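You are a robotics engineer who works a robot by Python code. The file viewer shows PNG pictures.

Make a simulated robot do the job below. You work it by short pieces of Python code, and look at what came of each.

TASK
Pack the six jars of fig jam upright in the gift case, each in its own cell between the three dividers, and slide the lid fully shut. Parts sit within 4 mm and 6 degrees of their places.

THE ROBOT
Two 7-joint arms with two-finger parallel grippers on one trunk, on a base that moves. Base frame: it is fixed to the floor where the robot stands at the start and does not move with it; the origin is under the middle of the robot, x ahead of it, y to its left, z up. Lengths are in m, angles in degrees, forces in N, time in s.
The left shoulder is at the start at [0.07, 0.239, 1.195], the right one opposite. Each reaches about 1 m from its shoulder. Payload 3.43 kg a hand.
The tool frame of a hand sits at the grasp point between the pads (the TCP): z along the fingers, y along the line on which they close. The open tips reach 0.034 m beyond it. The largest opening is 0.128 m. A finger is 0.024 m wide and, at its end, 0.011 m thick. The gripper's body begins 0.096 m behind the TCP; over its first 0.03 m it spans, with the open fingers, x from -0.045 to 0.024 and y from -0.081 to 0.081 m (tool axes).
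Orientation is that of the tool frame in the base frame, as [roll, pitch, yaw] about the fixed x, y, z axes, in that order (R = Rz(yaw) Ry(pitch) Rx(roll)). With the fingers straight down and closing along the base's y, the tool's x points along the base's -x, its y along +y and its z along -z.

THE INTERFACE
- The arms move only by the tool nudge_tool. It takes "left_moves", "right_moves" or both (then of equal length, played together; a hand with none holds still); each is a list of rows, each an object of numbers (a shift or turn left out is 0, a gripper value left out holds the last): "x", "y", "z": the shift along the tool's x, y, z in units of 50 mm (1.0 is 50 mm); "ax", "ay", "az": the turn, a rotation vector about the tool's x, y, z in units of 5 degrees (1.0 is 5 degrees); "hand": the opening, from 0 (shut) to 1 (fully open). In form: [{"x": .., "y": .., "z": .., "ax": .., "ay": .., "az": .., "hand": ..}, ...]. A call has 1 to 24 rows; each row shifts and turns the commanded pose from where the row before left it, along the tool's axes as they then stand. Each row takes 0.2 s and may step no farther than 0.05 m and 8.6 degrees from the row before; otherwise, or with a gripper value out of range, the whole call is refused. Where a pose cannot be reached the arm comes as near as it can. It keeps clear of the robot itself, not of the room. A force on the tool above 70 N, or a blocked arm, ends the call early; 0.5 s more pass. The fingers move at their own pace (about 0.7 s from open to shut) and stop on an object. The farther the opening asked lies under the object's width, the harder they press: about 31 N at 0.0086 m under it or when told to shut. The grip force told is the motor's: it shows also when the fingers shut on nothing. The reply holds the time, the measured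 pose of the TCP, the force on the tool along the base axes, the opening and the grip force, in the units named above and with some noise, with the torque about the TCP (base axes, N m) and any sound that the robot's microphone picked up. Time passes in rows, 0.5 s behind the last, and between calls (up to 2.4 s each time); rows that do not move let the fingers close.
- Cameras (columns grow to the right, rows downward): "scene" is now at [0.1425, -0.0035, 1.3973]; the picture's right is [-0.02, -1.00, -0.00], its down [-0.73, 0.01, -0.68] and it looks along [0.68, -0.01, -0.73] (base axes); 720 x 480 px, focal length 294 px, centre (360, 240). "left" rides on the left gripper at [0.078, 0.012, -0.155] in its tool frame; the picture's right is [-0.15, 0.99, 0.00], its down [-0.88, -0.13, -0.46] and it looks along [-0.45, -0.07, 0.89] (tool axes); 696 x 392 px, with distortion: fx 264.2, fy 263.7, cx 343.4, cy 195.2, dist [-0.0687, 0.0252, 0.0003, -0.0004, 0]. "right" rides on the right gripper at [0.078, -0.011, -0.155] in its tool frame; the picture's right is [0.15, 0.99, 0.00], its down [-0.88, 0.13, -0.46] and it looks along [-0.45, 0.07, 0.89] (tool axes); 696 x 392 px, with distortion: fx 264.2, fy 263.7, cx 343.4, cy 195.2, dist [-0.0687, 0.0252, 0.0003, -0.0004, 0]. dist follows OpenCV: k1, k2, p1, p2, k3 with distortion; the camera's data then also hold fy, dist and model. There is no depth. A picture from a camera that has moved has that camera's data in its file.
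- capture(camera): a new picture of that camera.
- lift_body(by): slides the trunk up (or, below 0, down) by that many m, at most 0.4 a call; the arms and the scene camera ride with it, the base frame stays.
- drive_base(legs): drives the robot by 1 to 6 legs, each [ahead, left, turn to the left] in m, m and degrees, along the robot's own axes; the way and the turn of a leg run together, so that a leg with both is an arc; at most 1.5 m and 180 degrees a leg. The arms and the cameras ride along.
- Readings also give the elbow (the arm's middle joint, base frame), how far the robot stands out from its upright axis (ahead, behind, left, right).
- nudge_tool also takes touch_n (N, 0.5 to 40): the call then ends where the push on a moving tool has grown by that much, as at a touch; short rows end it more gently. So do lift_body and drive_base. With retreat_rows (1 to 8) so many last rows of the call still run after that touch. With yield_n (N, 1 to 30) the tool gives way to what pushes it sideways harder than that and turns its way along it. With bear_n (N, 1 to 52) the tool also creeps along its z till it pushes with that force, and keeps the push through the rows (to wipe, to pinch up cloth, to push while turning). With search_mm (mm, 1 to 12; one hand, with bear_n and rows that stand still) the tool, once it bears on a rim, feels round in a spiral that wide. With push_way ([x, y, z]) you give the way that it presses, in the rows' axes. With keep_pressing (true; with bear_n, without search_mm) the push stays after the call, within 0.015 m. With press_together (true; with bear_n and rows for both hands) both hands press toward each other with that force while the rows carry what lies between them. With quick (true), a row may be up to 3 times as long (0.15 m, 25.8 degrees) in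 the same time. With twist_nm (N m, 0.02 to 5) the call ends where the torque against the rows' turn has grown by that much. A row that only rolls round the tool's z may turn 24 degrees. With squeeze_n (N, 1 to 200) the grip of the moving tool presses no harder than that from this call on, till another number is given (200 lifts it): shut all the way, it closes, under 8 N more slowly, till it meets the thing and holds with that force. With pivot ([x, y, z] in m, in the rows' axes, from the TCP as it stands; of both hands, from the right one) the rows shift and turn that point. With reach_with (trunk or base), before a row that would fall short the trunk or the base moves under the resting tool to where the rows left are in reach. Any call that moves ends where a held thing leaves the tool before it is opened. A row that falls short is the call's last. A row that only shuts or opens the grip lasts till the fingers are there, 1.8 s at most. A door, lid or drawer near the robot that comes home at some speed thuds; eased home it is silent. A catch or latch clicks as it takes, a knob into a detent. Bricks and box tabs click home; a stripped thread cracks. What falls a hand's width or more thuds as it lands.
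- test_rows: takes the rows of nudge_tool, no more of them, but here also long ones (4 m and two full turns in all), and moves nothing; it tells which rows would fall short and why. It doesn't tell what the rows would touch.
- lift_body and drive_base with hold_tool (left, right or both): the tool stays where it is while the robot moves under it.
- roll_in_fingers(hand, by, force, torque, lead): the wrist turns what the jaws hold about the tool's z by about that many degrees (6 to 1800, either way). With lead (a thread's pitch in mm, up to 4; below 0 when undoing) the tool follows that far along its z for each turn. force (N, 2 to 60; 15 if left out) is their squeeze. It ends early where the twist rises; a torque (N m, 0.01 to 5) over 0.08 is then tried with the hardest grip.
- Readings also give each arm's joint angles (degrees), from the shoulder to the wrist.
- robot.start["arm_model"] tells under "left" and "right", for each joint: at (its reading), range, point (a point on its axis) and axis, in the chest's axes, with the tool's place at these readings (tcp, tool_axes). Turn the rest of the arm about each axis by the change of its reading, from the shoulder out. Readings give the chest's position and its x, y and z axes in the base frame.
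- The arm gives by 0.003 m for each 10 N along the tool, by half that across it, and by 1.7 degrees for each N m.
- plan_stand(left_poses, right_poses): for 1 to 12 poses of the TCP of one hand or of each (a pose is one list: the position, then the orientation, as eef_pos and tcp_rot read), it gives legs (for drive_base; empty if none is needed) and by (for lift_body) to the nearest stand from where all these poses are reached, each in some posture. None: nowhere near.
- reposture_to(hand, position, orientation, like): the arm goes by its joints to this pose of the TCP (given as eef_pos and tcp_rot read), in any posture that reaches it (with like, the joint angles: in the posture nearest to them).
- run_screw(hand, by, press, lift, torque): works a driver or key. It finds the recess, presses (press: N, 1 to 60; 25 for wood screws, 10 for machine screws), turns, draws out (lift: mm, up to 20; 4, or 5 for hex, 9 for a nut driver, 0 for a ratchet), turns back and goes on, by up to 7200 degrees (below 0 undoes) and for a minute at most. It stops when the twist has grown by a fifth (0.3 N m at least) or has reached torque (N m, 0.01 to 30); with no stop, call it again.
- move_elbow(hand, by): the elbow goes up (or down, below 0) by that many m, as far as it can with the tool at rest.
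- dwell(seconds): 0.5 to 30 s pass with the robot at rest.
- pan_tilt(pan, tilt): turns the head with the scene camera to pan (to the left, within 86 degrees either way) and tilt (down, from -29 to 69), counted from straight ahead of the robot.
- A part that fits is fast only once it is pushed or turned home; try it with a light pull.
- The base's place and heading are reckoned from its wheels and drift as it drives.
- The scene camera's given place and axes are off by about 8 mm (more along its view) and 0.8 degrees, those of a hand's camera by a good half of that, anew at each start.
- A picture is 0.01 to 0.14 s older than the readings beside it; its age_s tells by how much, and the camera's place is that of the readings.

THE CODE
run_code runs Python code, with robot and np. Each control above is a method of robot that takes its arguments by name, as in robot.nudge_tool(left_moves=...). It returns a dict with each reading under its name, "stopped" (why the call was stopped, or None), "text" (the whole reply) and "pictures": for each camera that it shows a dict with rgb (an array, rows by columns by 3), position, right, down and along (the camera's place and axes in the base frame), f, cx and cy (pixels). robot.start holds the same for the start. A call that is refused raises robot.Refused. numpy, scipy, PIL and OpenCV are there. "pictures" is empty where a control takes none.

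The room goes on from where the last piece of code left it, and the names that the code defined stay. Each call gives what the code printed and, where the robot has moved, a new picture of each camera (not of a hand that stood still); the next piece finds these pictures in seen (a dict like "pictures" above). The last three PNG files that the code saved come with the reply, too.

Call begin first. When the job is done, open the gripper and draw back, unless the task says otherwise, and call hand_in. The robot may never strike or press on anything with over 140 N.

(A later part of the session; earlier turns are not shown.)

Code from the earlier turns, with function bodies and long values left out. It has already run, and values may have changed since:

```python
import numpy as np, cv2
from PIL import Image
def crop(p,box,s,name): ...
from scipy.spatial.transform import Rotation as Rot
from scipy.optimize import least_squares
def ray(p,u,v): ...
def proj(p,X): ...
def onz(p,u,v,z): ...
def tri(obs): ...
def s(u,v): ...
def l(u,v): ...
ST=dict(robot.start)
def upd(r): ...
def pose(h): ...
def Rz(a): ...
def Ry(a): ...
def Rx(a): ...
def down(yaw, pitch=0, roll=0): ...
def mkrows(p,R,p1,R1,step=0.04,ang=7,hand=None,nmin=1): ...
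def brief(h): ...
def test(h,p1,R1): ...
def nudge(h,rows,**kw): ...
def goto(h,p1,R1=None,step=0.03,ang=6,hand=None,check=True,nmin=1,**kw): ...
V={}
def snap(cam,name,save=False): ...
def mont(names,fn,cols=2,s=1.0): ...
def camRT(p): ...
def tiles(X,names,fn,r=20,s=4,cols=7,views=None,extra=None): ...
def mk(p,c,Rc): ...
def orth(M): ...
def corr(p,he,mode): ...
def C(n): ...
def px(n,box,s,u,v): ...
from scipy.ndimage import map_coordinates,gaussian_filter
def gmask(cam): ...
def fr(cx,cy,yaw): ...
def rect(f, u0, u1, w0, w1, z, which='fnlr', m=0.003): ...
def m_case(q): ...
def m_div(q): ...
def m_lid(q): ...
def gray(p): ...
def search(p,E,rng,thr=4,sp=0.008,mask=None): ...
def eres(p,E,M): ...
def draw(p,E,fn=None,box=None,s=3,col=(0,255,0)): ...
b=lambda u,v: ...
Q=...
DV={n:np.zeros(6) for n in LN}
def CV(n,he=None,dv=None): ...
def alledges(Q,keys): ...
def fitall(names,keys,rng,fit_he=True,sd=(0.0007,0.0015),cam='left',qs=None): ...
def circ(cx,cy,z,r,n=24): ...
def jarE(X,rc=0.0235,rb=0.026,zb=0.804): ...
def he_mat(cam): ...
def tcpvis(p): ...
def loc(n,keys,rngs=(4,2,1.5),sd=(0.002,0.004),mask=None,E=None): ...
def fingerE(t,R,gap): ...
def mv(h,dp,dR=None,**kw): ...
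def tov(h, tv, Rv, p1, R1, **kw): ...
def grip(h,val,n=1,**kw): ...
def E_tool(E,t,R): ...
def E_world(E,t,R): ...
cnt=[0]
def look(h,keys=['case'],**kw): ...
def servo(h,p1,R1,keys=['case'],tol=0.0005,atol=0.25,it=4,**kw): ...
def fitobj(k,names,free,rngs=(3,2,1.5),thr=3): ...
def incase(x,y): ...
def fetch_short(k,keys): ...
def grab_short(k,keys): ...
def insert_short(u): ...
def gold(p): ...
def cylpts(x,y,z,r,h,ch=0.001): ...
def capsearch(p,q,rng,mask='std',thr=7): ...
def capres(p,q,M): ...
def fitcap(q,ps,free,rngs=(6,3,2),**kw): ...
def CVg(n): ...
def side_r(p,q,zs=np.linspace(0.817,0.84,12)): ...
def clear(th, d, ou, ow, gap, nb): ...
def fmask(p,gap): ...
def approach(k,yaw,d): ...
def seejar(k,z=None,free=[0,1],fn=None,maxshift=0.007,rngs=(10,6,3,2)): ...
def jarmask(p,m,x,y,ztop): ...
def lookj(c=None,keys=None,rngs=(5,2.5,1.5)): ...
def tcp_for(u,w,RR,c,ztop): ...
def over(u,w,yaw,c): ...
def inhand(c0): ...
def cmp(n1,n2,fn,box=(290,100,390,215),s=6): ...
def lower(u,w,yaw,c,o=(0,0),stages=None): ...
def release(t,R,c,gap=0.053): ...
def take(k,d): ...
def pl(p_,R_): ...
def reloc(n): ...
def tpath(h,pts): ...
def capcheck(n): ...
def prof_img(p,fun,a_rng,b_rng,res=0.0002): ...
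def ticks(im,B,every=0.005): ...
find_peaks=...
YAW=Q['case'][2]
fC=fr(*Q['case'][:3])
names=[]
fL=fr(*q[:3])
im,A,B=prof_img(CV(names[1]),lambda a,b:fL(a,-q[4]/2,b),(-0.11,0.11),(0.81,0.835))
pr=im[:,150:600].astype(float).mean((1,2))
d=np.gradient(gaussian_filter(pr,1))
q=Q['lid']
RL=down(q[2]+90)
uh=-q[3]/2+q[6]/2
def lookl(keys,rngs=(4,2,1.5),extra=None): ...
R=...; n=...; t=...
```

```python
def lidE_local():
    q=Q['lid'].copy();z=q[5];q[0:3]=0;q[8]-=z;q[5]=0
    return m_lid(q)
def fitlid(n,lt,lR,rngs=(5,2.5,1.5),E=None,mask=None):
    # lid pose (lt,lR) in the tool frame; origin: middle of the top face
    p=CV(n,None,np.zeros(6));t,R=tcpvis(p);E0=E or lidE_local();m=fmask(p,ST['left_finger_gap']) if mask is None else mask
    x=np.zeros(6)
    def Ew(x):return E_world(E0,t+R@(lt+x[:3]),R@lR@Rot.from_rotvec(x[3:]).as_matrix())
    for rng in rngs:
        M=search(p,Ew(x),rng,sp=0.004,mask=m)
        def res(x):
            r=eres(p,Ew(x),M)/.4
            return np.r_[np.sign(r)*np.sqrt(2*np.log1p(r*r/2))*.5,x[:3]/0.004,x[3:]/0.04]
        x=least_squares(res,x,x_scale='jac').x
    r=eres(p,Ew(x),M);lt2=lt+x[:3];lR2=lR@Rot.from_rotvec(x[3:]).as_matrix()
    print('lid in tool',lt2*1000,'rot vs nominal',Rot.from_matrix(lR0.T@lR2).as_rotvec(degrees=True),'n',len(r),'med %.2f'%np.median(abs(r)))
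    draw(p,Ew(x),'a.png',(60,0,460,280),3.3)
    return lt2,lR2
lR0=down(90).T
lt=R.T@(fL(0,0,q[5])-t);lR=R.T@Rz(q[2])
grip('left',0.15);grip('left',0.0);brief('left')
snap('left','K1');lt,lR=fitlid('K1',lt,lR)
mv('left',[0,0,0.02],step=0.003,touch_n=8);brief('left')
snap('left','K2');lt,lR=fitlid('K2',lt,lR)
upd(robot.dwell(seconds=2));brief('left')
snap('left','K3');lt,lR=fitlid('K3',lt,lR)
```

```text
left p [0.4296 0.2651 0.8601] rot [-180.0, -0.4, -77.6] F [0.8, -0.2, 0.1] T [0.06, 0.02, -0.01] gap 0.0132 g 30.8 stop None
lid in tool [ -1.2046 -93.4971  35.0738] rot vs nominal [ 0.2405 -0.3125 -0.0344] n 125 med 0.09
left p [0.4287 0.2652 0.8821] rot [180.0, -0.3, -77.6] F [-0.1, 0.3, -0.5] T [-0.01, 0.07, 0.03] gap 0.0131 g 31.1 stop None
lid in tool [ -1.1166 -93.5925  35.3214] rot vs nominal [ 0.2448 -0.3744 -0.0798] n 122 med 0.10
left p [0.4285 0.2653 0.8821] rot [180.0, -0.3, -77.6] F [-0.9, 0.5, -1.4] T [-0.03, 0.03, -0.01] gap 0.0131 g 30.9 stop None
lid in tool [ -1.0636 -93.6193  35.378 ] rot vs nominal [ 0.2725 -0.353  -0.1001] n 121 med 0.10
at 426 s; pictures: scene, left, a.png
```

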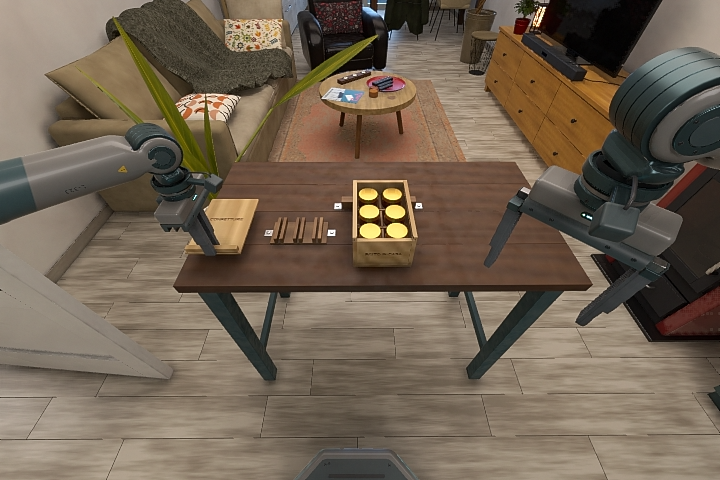

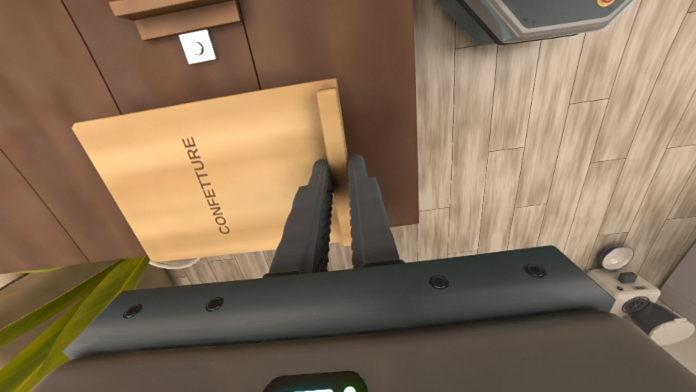

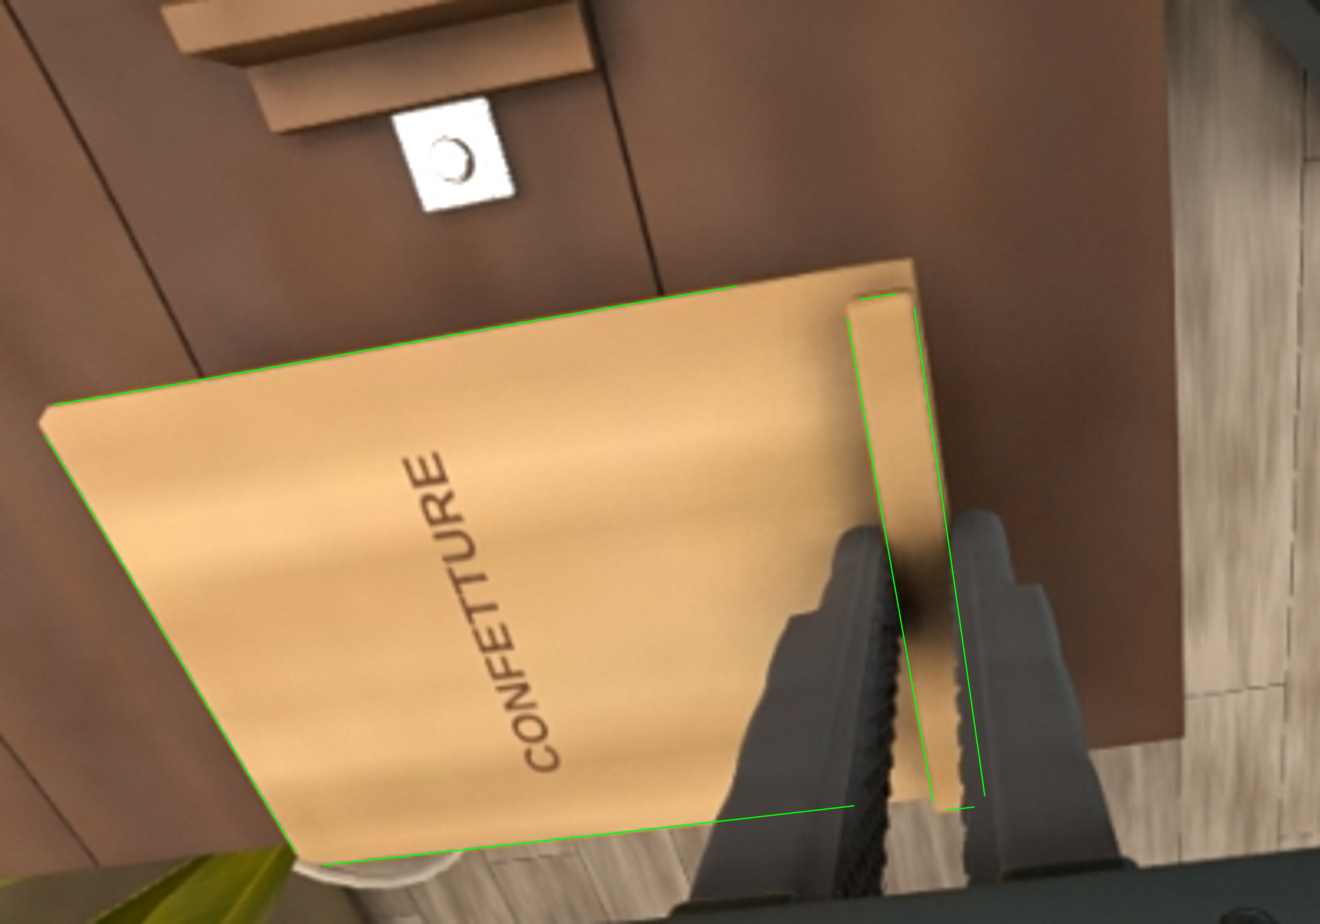

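```python
RV=down(YAW-10,0,45);print(RV[:,2])
pv=fC(-0.06,-0.19,0.93)
tpath('right',[(pv+[0,0,0.06],RV),(pv,RV)])
goto('right',pv+[0,0,0.06],RV,hand=0.0);goto('right',pv,RV,step=0.015,touch_n=5);brief('right')
LL=Q['lid'][3]
def tcp_lid(ufront,w,ztop,pitch=0):
    # tool pose that puts the lid's front top edge centre at (ufront,w,ztop), lid square to the case
    Rl=Rz(Q['case'][2])@Ry(pitch);Rt=Rl@lR.T
    c=fr(*Q['case'][:3])(ufront,w,ztop)-Rl@[LL/2,0,0]
    return c-Rt@lt,Rt
mv('left',[0,0,0.06],step=0.012)
p1,R1=tcp_lid(-0.135,0.33,0.906);goto('left',p1,R1,step=0.02)
p1,R1=tcp_lid(-0.135,0.0,0.9045);goto('left',p1,R1,step=0.02);brief('left')
snap('left','K4');lt,lR=fitlid('K4',lt,lR)
```

```text
[-0.0308  0.7064 -0.7071]
every row is in reach
right p [ 0.586  -0.3138  0.9285] rot [135.0, -0.1, -177.6] F [-1.0, -0.4, -0.1] T [-0.02, 0.0, 0.02] gap 0.0002 g 23.7 stop None
Traceback (most recent call last):
  File "code66", line 13, in <module>
    p1,R1=tcp_lid(-0.135,0.33,0.906);goto('left',p1,R1,step=0.02)
                                     ~~~~^^^^^^^^^^^^^^^^^^^^^^^^
  File "code4", line 15, in goto
    raise RuntimeError(t)
RuntimeError: left hand would fall short: row 13 (row 13: joint 4 at its end (1 is at the shoulder); short by 0.02 m and 0.0 degrees; the last pose is in reach with the trunk moved by 0.1 m; with reach_with the robot looks for a place from which the rows are in reach)
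at 434 s; pictures: scene, right, left
```

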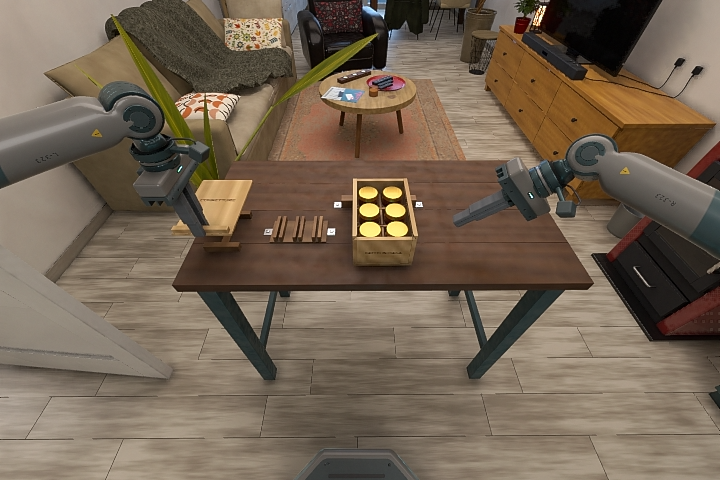

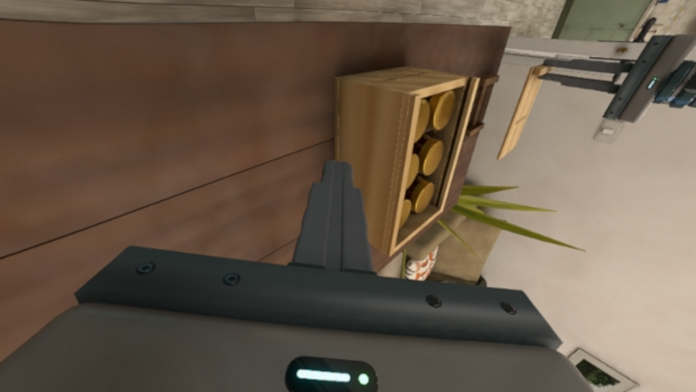

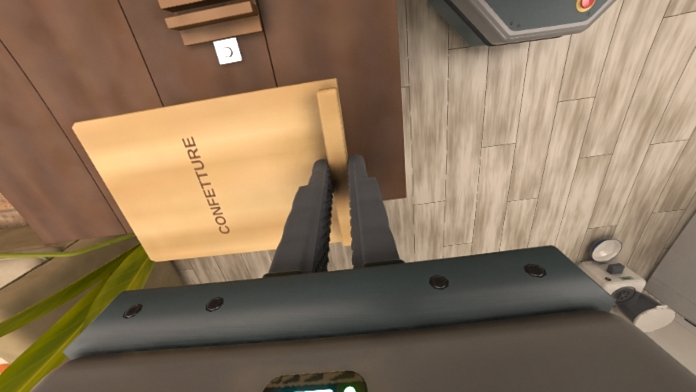

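```python
pa,Ra=tcp_lid(-0.135,0.0,0.94);pb,Rb=tcp_lid(-0.135,0.0,0.9045);pc,Rc_=tcp_lid(0.096,0,0.9035)
p_,R_=pose('left')
tpath('left',[(p_+[0,0,0.033],R_),(pa,Ra),(pb,Rb)])
mv('left',[0,0,0.033],step=0.012)
goto('left',pa,Ra,step=0.02);brief('left')
goto('left',pb,Rb,step=0.008,touch_n=5);brief('left');print(ST['left_joint angles'])
snap('left','K4');lt,lR=fitlid('K4',lt,lR)
```

```text
every row is in reach
left p [ 0.2858 -0.186   0.9755] rot [179.8, 0.0, -77.3] F [0.0, -0.8, -0.5] T [0.0, 0.07, 0.01] gap 0.0131 g 31.6 stop None
left p [ 0.2846 -0.1866  0.9395] rot [179.8, 0.0, -77.3] F [-0.7, 0.1, -0.2] T [0.0, 0.07, 0.0] gap 0.0131 g 31.0 stop None
[84.6, 5.0, -88.0, 125.1, -93.6, 94.2, 30.5]
lid in tool [ -1.0836 -93.8273  35.8378] rot vs nominal [ 0.2987 -0.2753 -0.2871] n 125 med 0.11
at 443 s; pictures: scene, left, a.png
```

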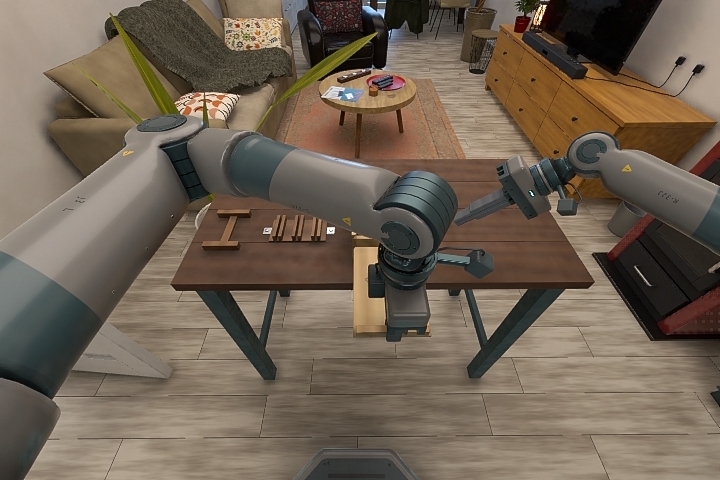

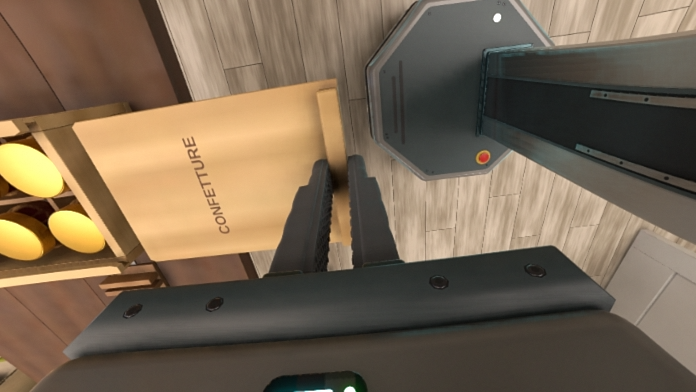

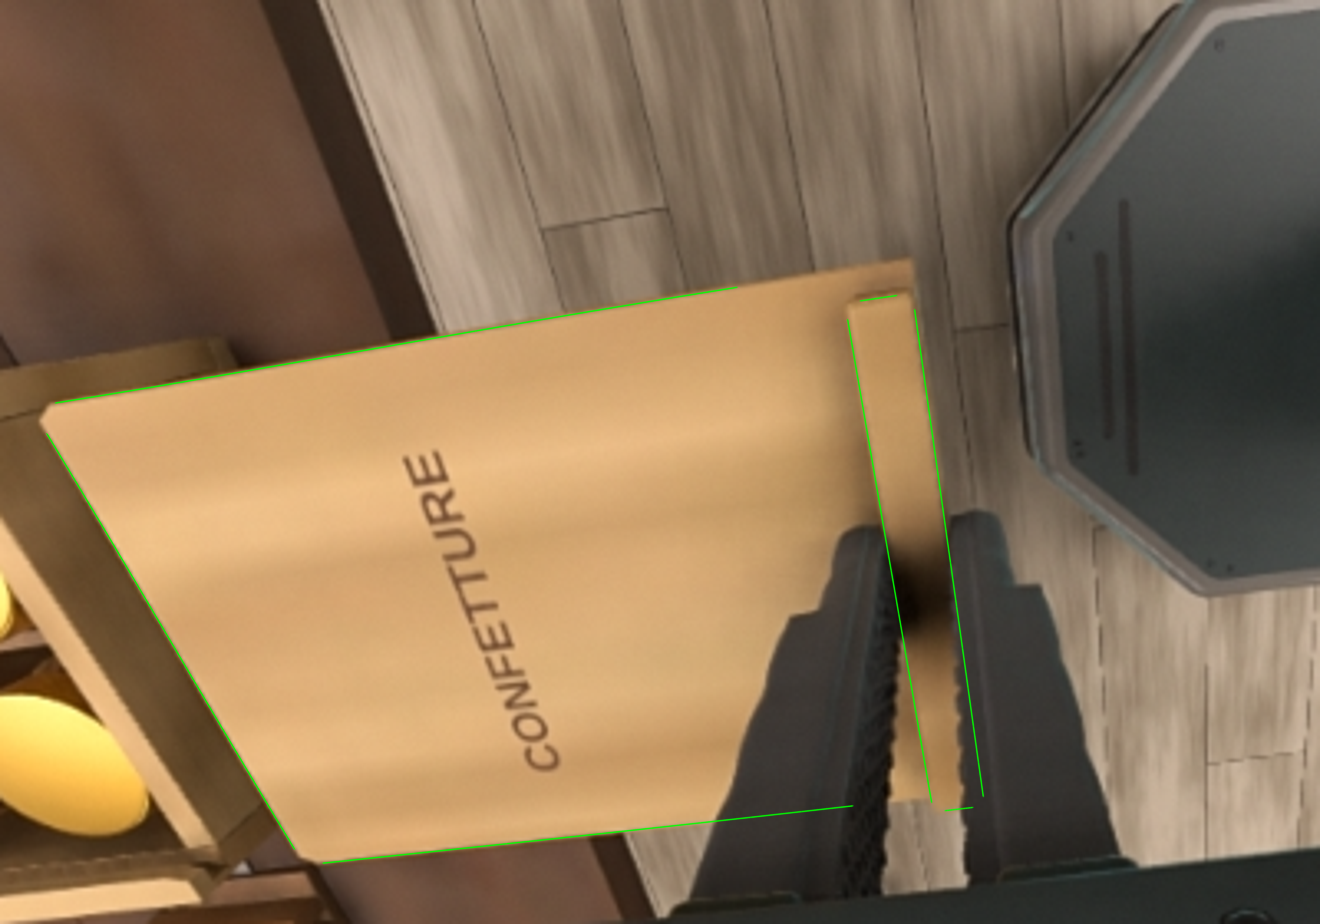

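```python
def hullmask(p,m,X):
    X=np.array(X);X=X[(X-p['position'])@p['along']>0.03]
    if len(X)>2:cv2.fillConvexPoly(m,cv2.convexHull(np.clip(np.round(proj(p,X)),-2000,2000).astype(np.int32)),0)
    return m
def lidreport(tag,c,Rl):
    q=Q['case'];out=[]
    for u,w in[(LL/2,.0667),(LL/2,-.0667),(-LL/2,0)]:
        X=c+Rl@[u,w,0];out.append(np.r_[incase(*X[:2]),X[2]]*1000)
    print(tag,'FL',np.round(out[0],1),'FR',np.round(out[1],1),'back',np.round(out[2],1),'rot',np.round(Rot.from_matrix(Rz(-q[2])@Rl).as_rotvec(degrees=True),2))
def lidstate(both=True,fn=True):
    global lt,lR
    cnt[0]+=1;n='v%d'%cnt[0];snap('left',n);lt,lR=fitlid(n,lt,lR,rngs=(3,1.5))
    p=CV(n);t,R=tcpvis(p);c=t+R@lt;Rl=R@lR
    lidreport('reading',c,Rl)
    lidbox=lambda c,Rl:[c+Rl@[u,w,z] for u in(-LL/2,LL/2+.002) for w in(-.062,.062) for z in(0,-.005)]
    m=hullmask(p,fmask(p,ST['left_finger_gap']),lidbox(c,Rl))
    t,R=loc(n,['case'],mask=m,rngs=(4,2,1.5),sd=(0.0012,0.002));c=t+R@lt;Rl=R@lR
    lidreport('leftcam',c,Rl)
    if fn:draw(CV(n),m_case(Q['case'])+E_world(lidE_local(),c,Rl),'a.png',(0,60,300,310),4)
    if both:
        n2=n+'r';snap('right',n2);p=CV(n2);m=hullmask(p,fmask(p,0.0),lidbox(c,Rl))
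        loc(n2,['case'],mask=m,rngs=(4,2,1.5),sd=(0.0015,0.002));p2=CV(n2);p1=CV(n)
        E0=lidE_local();x=np.zeros(6);m1=fmask(p1,ST['left_finger_gap']);m2=fmask(p2,0)
        Ew=lambda x:E_world(E0,c+x[:3],Rot.from_rotvec(x[3:]).as_matrix()@Rl)
        for rng in(3,1.5):
            M1=search(p1,Ew(x),rng,sp=.004,mask=m1);M2=search(p2,Ew(x),rng,sp=.004,mask=m2)
            def res(x):
                r=np.r_[eres(p1,Ew(x),M1),eres(p2,Ew(x),M2)]/.4
                return np.r_[np.sign(r)*np.sqrt(2*np.log1p(r*r/2))*.5,x[:3]/.004,x[3:]/.02]
            x=least_squares(res,x,x_scale='jac').x
        r2=eres(p2,Ew(x),M2);print('right n',len(r2),np.median(abs(r2)))
        c=c+x[:3];Rl=Rot.from_rotvec(x[3:]).as_matrix()@Rl;lidreport('both   ',c,Rl)
        if fn:
            draw(p2,m_case(Q['case'])+Ew(np.zeros(6)),'b.png',(340,0,560,200),5);crop(p2,(340,0,560,200),5,'c.png')
    return n,c,Rl
n,c,Rl=lidstate()
```

```text
lid in tool [ -1.0821 -93.8313  35.8278] rot vs nominal [ 0.2999 -0.2658 -0.2884] n 125 med 0.10
reading FL [-133.1   66.3  903.6] FR [-133.1  -67.1  902.9] back [-332.5   -0.5  903.1] rot [ 0.32 -0.06  0.01]
v162 n 82 med 0.13 dv [-1.878   1.3038 -0.5645] [0.0337 0.0858 0.0686] 
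  tcpvis [ 0.2837 -0.1862  0.9388] [179.7159   0.073  -77.1325] minus reading [-0.8981  0.3753 -0.6708]
leftcam FL [-135.1   68.4  902.9] FR [-134.9  -65.   902.1] back [-334.4    1.4  902.6] rot [0.37 0.02 0.08]
v162r n 243 med 0.19 dv [-3.387  -0.4592  1.319 ] [ 0.0039 -0.0507  0.0239] 
  tcpvis [ 0.5848 -0.3146  0.9294] [ 134.855     0.0773 -177.6465] minus reading [-2.1808  0.0918  2.2143]
right n 47 0.14906551626938624
both    FL [-135.4   68.4  903. ] FR [-135.2  -65.   902.6] back [-334.7    1.2  903.6] rot [0.2  0.24 0.12]
at 443 s; pictures: a.png, b.png, c.png
```

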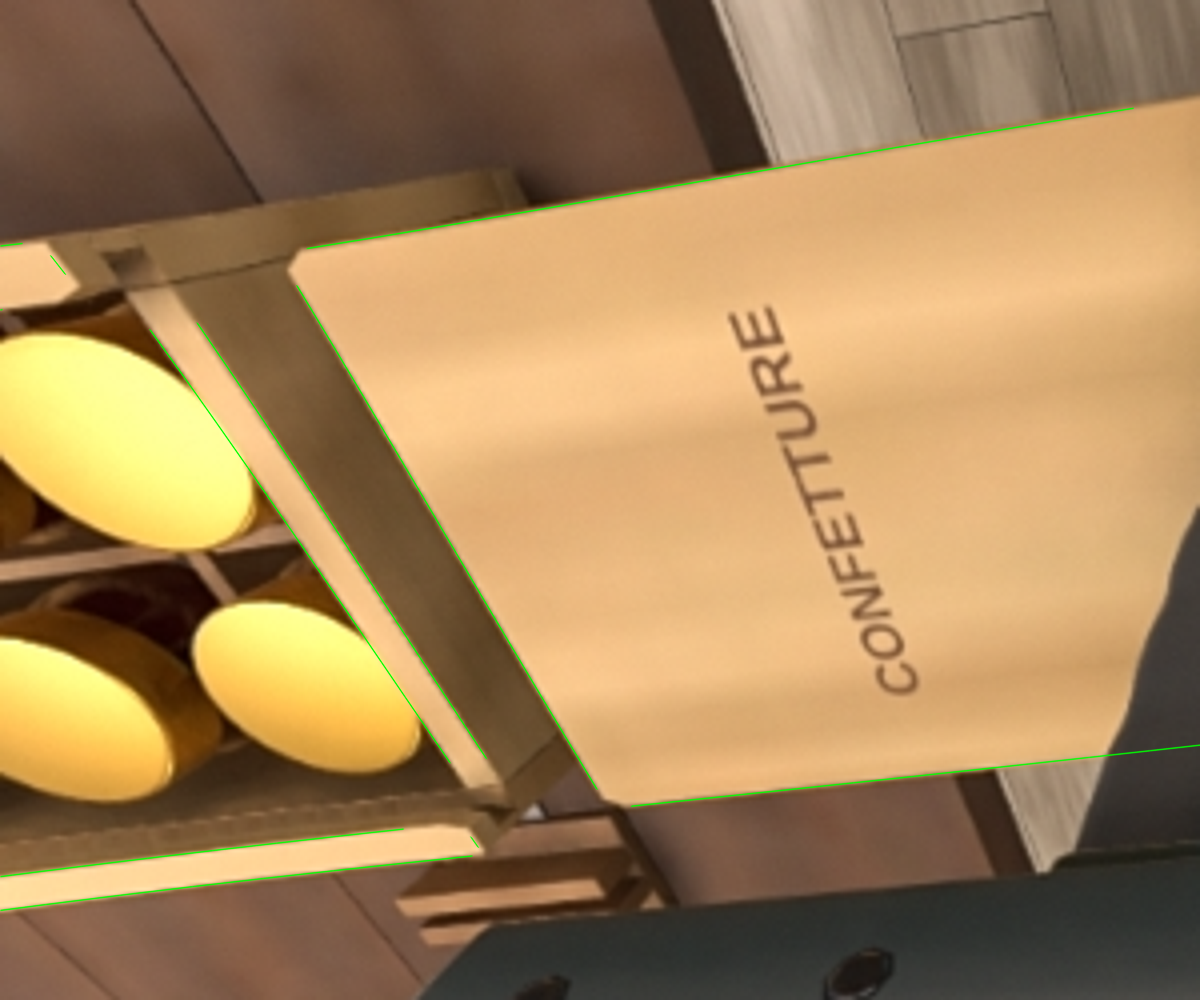

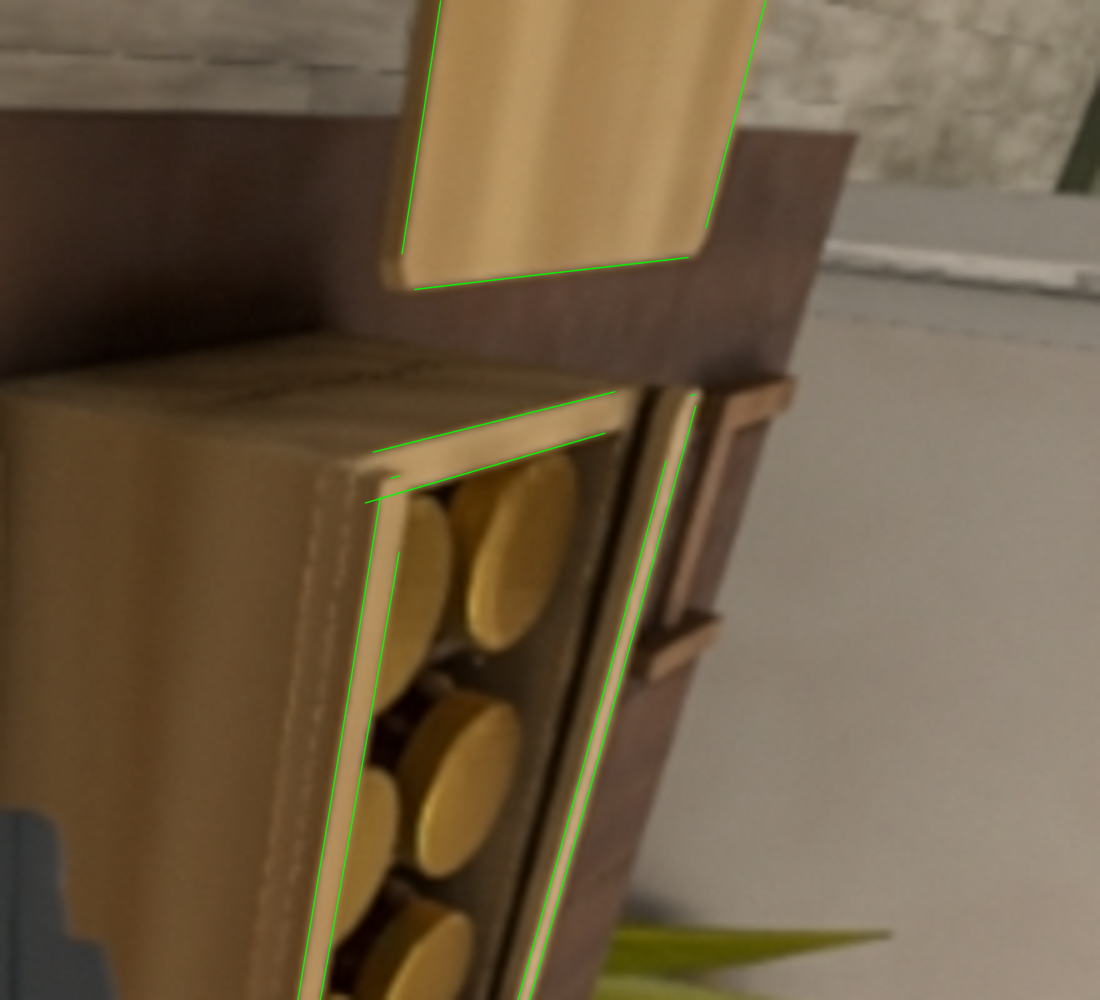

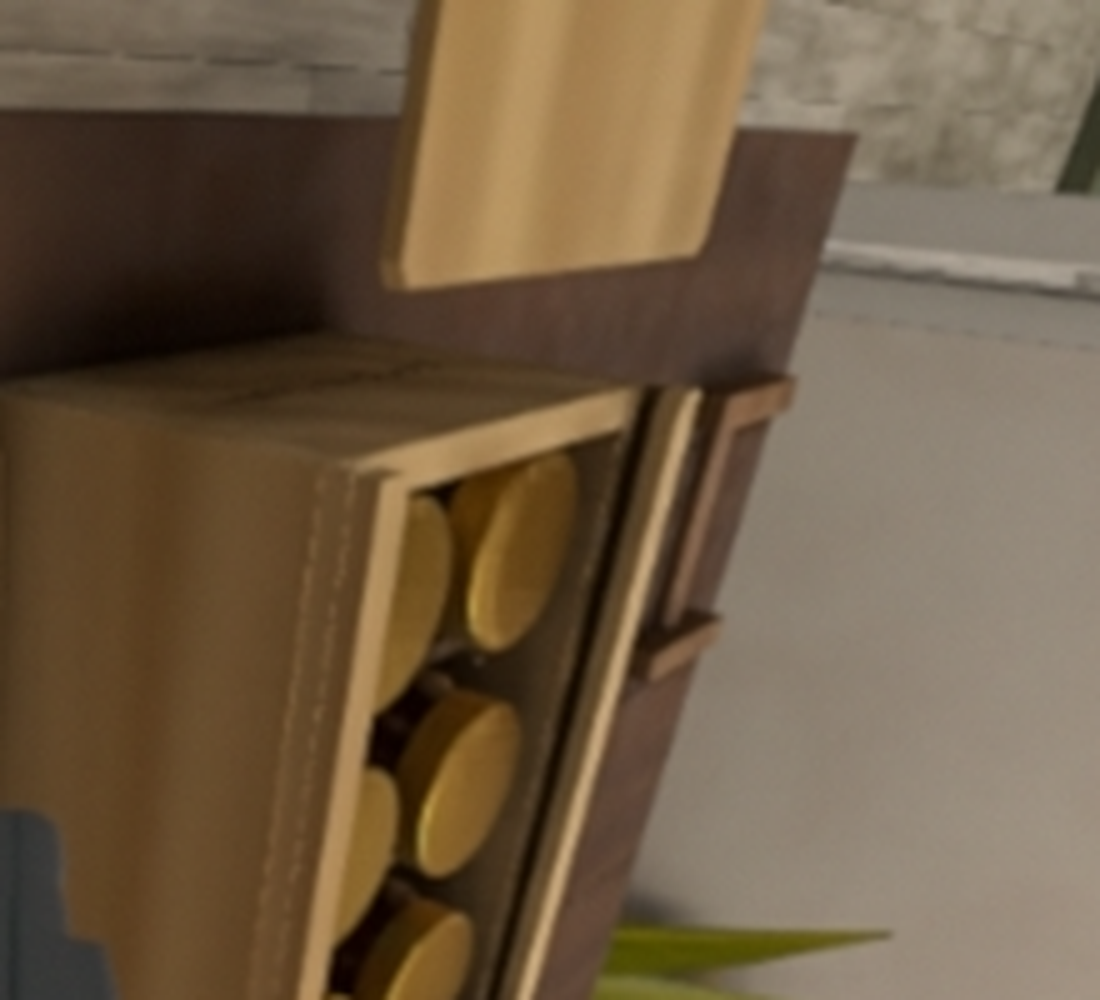

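```python
def front_err(c,Rl,u,z=0.9037):
    return fr(*Q['case'][:3])(u,0,z)-(c+Rl@[LL/2,0,0])
e=front_err(c,Rl,-0.112);print(e)
mv('left',e,step=0.004,touch_n=3);brief('left')
n,c,Rl=lidstate(fn=False)
e=front_err(c,Rl,-0.108);print(e)
mv('left',e,step=0.002,touch_n=3);brief('left')
n,c,Rl=lidstate()
```

```text
[0.0231 0.0034 0.0009]
left p [ 0.3076 -0.1825  0.9411] rot [179.8, 0.0, -77.3] F [-1.1, 0.0, -0.5] T [-0.01, 0.07, 0.03] gap 0.0131 g 30.7 stop None
lid in tool [ -1.0331 -93.6103  35.5723] rot vs nominal [ 0.2103 -0.0182 -0.2242] n 127 med 0.10
reading FL [-110.2   66.   903.3] FR [-110.3  -67.4  902.9] back [-309.7   -0.7  903.7] rot [ 0.17  0.17 -0.02]
v163 n 81 med 0.12 dv [-2.2535 -0.1467 -0.0577] [0.0164 0.0693 0.0618] 
  tcpvis [ 0.3059 -0.1828  0.9392] [179.744   -0.007  -77.2317] minus reading [-1.7166 -0.2589 -1.8654]
leftcam FL [-112.8   66.6  903.1] FR [-112.7  -66.8  902.6] back [-312.2   -0.2  903.7] rot [0.2  0.24 0.04]
v163r n 244 med 0.19 dv [-3.328  -0.3899  1.286 ] [ 0.0059 -0.0541  0.0316] 
  tcpvis [ 0.5849 -0.3145  0.9294] [ 134.8507    0.0807 -177.6311] minus reading [-2.148   0.0894  2.1951]
right n 58 0.11732752579843145
both    FL [-113.1   66.6  903.2] FR [-112.9  -66.8  902.9] back [-312.4   -0.4  904.5] rot [0.13 0.41 0.09]
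[0.0049 0.0011 0.0006]
left p [ 0.3111 -0.1834  0.9414] rot [179.8, 0.0, -77.3] F [0.0, 0.0, -0.8] T [0.03, 0.06, 0.01] gap 0.0131 g 31.2 stop None
lid in tool [ -1.0408 -93.7398  35.7255] rot vs nominal [ 0.3003 -0.1398 -0.2577] n 109 med 0.13
reading FL [-105.2   65.1  905.7] FR [-105.1  -68.3  905.1] back [-304.6   -1.7  905.2] rot [ 0.27 -0.04  0.04]
v164 n 87 med 0.12 dv [-2.1482  0.3379 -0.2996] [0.0107 0.1047 0.0355] 
  tcpvis [ 0.3109 -0.1823  0.9409] [179.803    0.0054 -77.166 ] minus reading [-0.151   1.0859 -0.4807]
leftcam FL [-107.7   66.2  905.1] FR [-107.5  -67.2  904.4] back [-307.    -0.8  905. ] rot [0.31 0.06 0.08]
v164r n 223 med 0.20 dv [-3.2319 -0.3436  1.3139] [-0.0008 -0.048   0.0438] 
  tcpvis [ 0.5849 -0.3145  0.9294] [ 134.8595    0.0744 -177.6266] minus reading [-2.0728  0.125   2.1958]
right n 58 0.24153096224767093
both    FL [-108.1   66.1  905.3] FR [-107.8  -67.3  905. ] back [-307.4   -1.   906.2] rot [0.13 0.3  0.11]
at 446 s; pictures: scene, left, a.png, b.png, c.png
```

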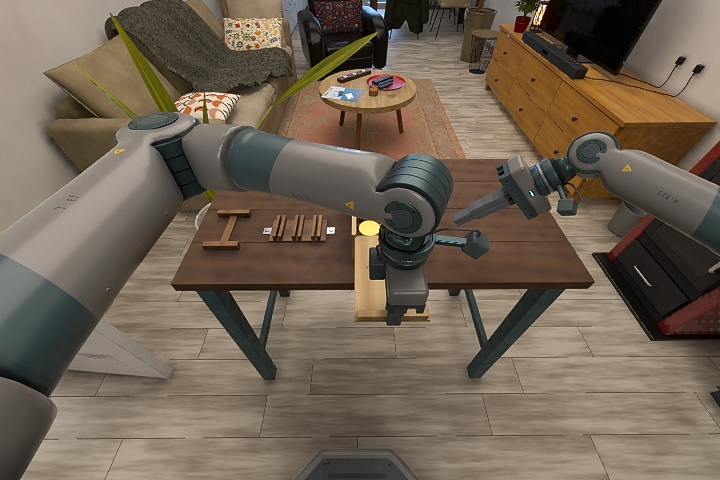

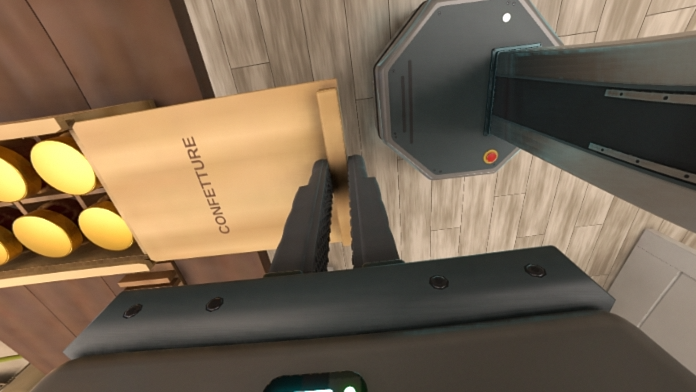

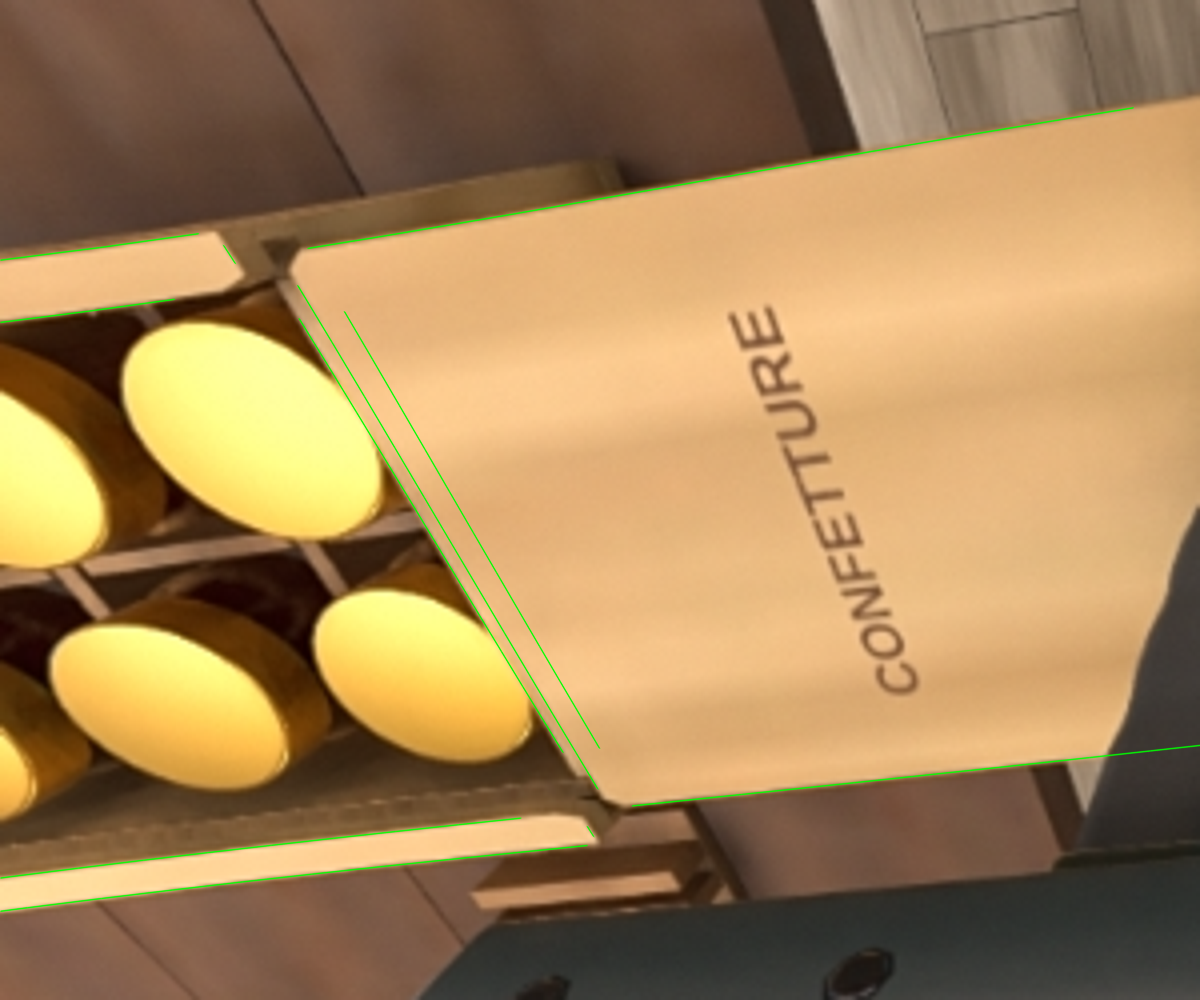

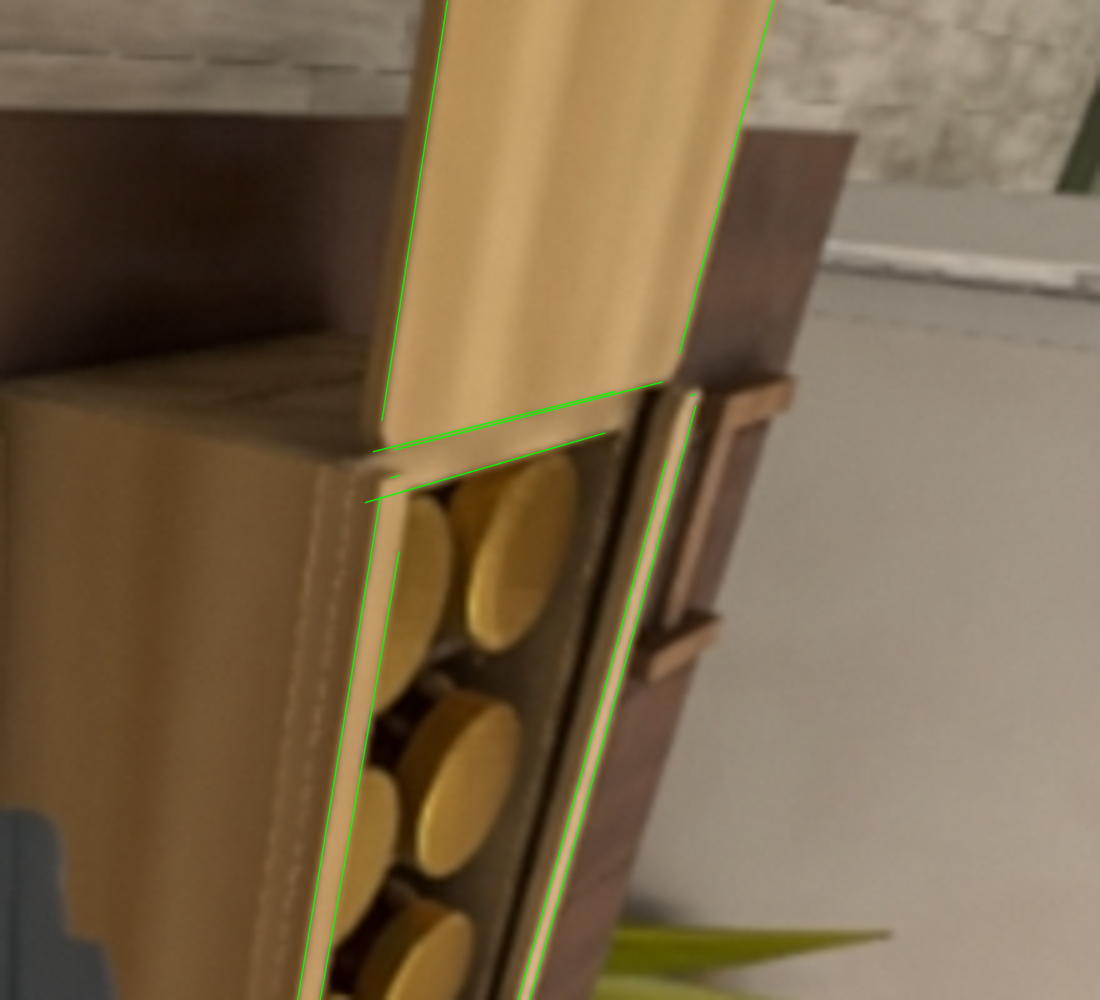

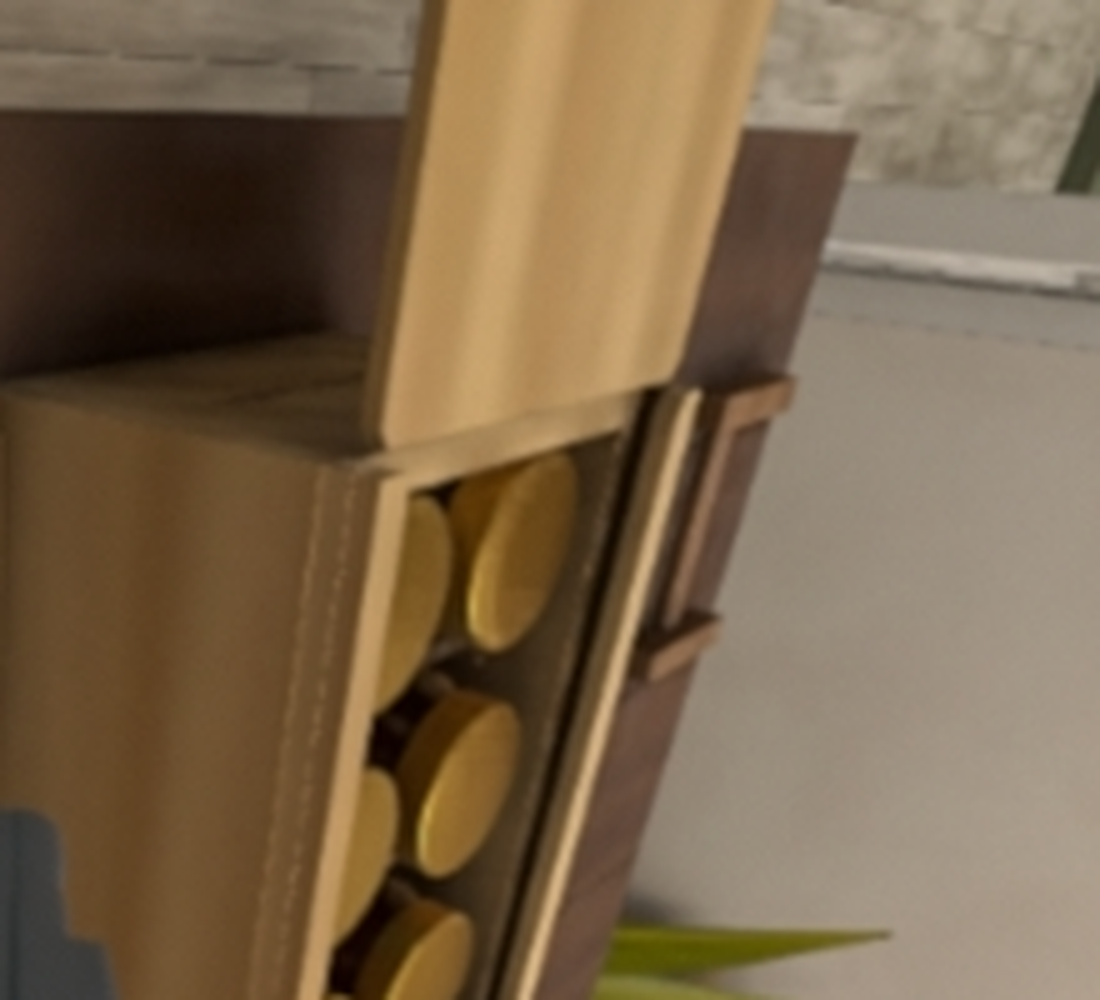

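```python
U=Rz(YAW)@[1,0,0];Wv=Rz(YAW)@[0,1,0]
mv('left',U*0.001+Wv*0.0004+[0,0,-0.0012],touch_n=3);brief('left')
n,c,Rl=lidstate(fn=False)
zf=(c+Rl@[LL/2,0,0])[2];print(zf)
if 0.9027<zf<0.9048:
    mv('left',U*0.017,step=0.002,touch_n=4);brief('left')
    n,c,Rl=lidstate()
```

```text
left p [ 0.3125 -0.1804  0.9398] rot [179.8, 0.0, -77.3] F [0.0, 0.2, 0.0] T [0.0, 0.05, 0.01] gap 0.0131 g 30.9 stop None
lid in tool [ -1.0368 -93.7477  35.7452] rot vs nominal [ 0.3066 -0.1509 -0.251 ] n 104 med 0.14
reading FL [-104.    66.3  903.2] FR [-103.9  -67.1  902.4] back [-303.4   -0.6  903.2] rot [0.34 0.1  0.06]
v165 n 85 med 0.11 dv [-1.6829  0.0879  0.6685] [0.0312 0.0437 0.0362] 
  tcpvis [ 0.3126 -0.1811  0.9399] [179.7098   0.0752 -77.1555] minus reading [ 0.1086 -0.7366  0.0656]
leftcam FL [-105.9   67.   903.8] FR [-105.7  -66.4  903. ] back [-305.1    0.   903.9] rot [0.38 0.14 0.09]
v165r n 222 med 0.21 dv [-3.1609 -0.2951  1.2935] [ 0.0017 -0.0504  0.0492] 
  tcpvis [ 0.585  -0.3144  0.9294] [ 134.8571    0.0753 -177.6192] minus reading [-2.0157  0.188   2.1816]
right n 52 0.25839965873209825
both    FL [-106.3   67.   904. ] FR [-105.9  -66.4  903.6] back [-305.5   -0.2  905. ] rot [0.15 0.36 0.15]
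0.9037941131378516
left p [ 0.3296 -0.1779  0.9403] rot [179.7, 0.0, -77.1] F [0.9, 0.1, -0.8] T [0.0, 0.09, 0.03] gap 0.0131 g 31.1 stop None
lid in tool [ -1.0148 -93.6917  35.8055] rot vs nominal [ 0.2573 -0.0999 -0.2646] n 105 med 0.11
reading FL [-87.2  64.5 902.8] FR [-87.  -68.9 902.4] back [-286.5   -2.4  903.1] rot [0.16 0.15 0.06]
v166 n 84 med 0.08 dv [-1.4276  1.0159  0.3495] [0.0642 0.0464 0.0226] 
  tcpvis [ 0.3298 -0.1782  0.9395] [179.7239  -0.0241 -77.1512] minus reading [ 0.1554 -0.2658 -0.7859]
leftcam FL [-88.5  66.1 903.2] FR [-88.3 -67.3 902.7] back [-287.8   -0.9  903.6] rot [0.23 0.18 0.08]
v166r n 200 med 0.20 dv [-1.5171  0.972   0.6092] [ 0.0381 -0.0011  0.0641] 
  tcpvis [ 0.5865 -0.3131  0.9287] [ 134.8187    0.0275 -177.6043] minus reading [-0.498   1.5448  1.5083]
right n 64 0.34409377285269516
both    FL [-88.4  66.  903.7] FR [-88.3 -67.4 903.5] back [-287.7   -0.9  903.8] rot [0.1  0.07 0.06]
at 449 s; pictures: scene, left, a.png, b.png, c.png
```

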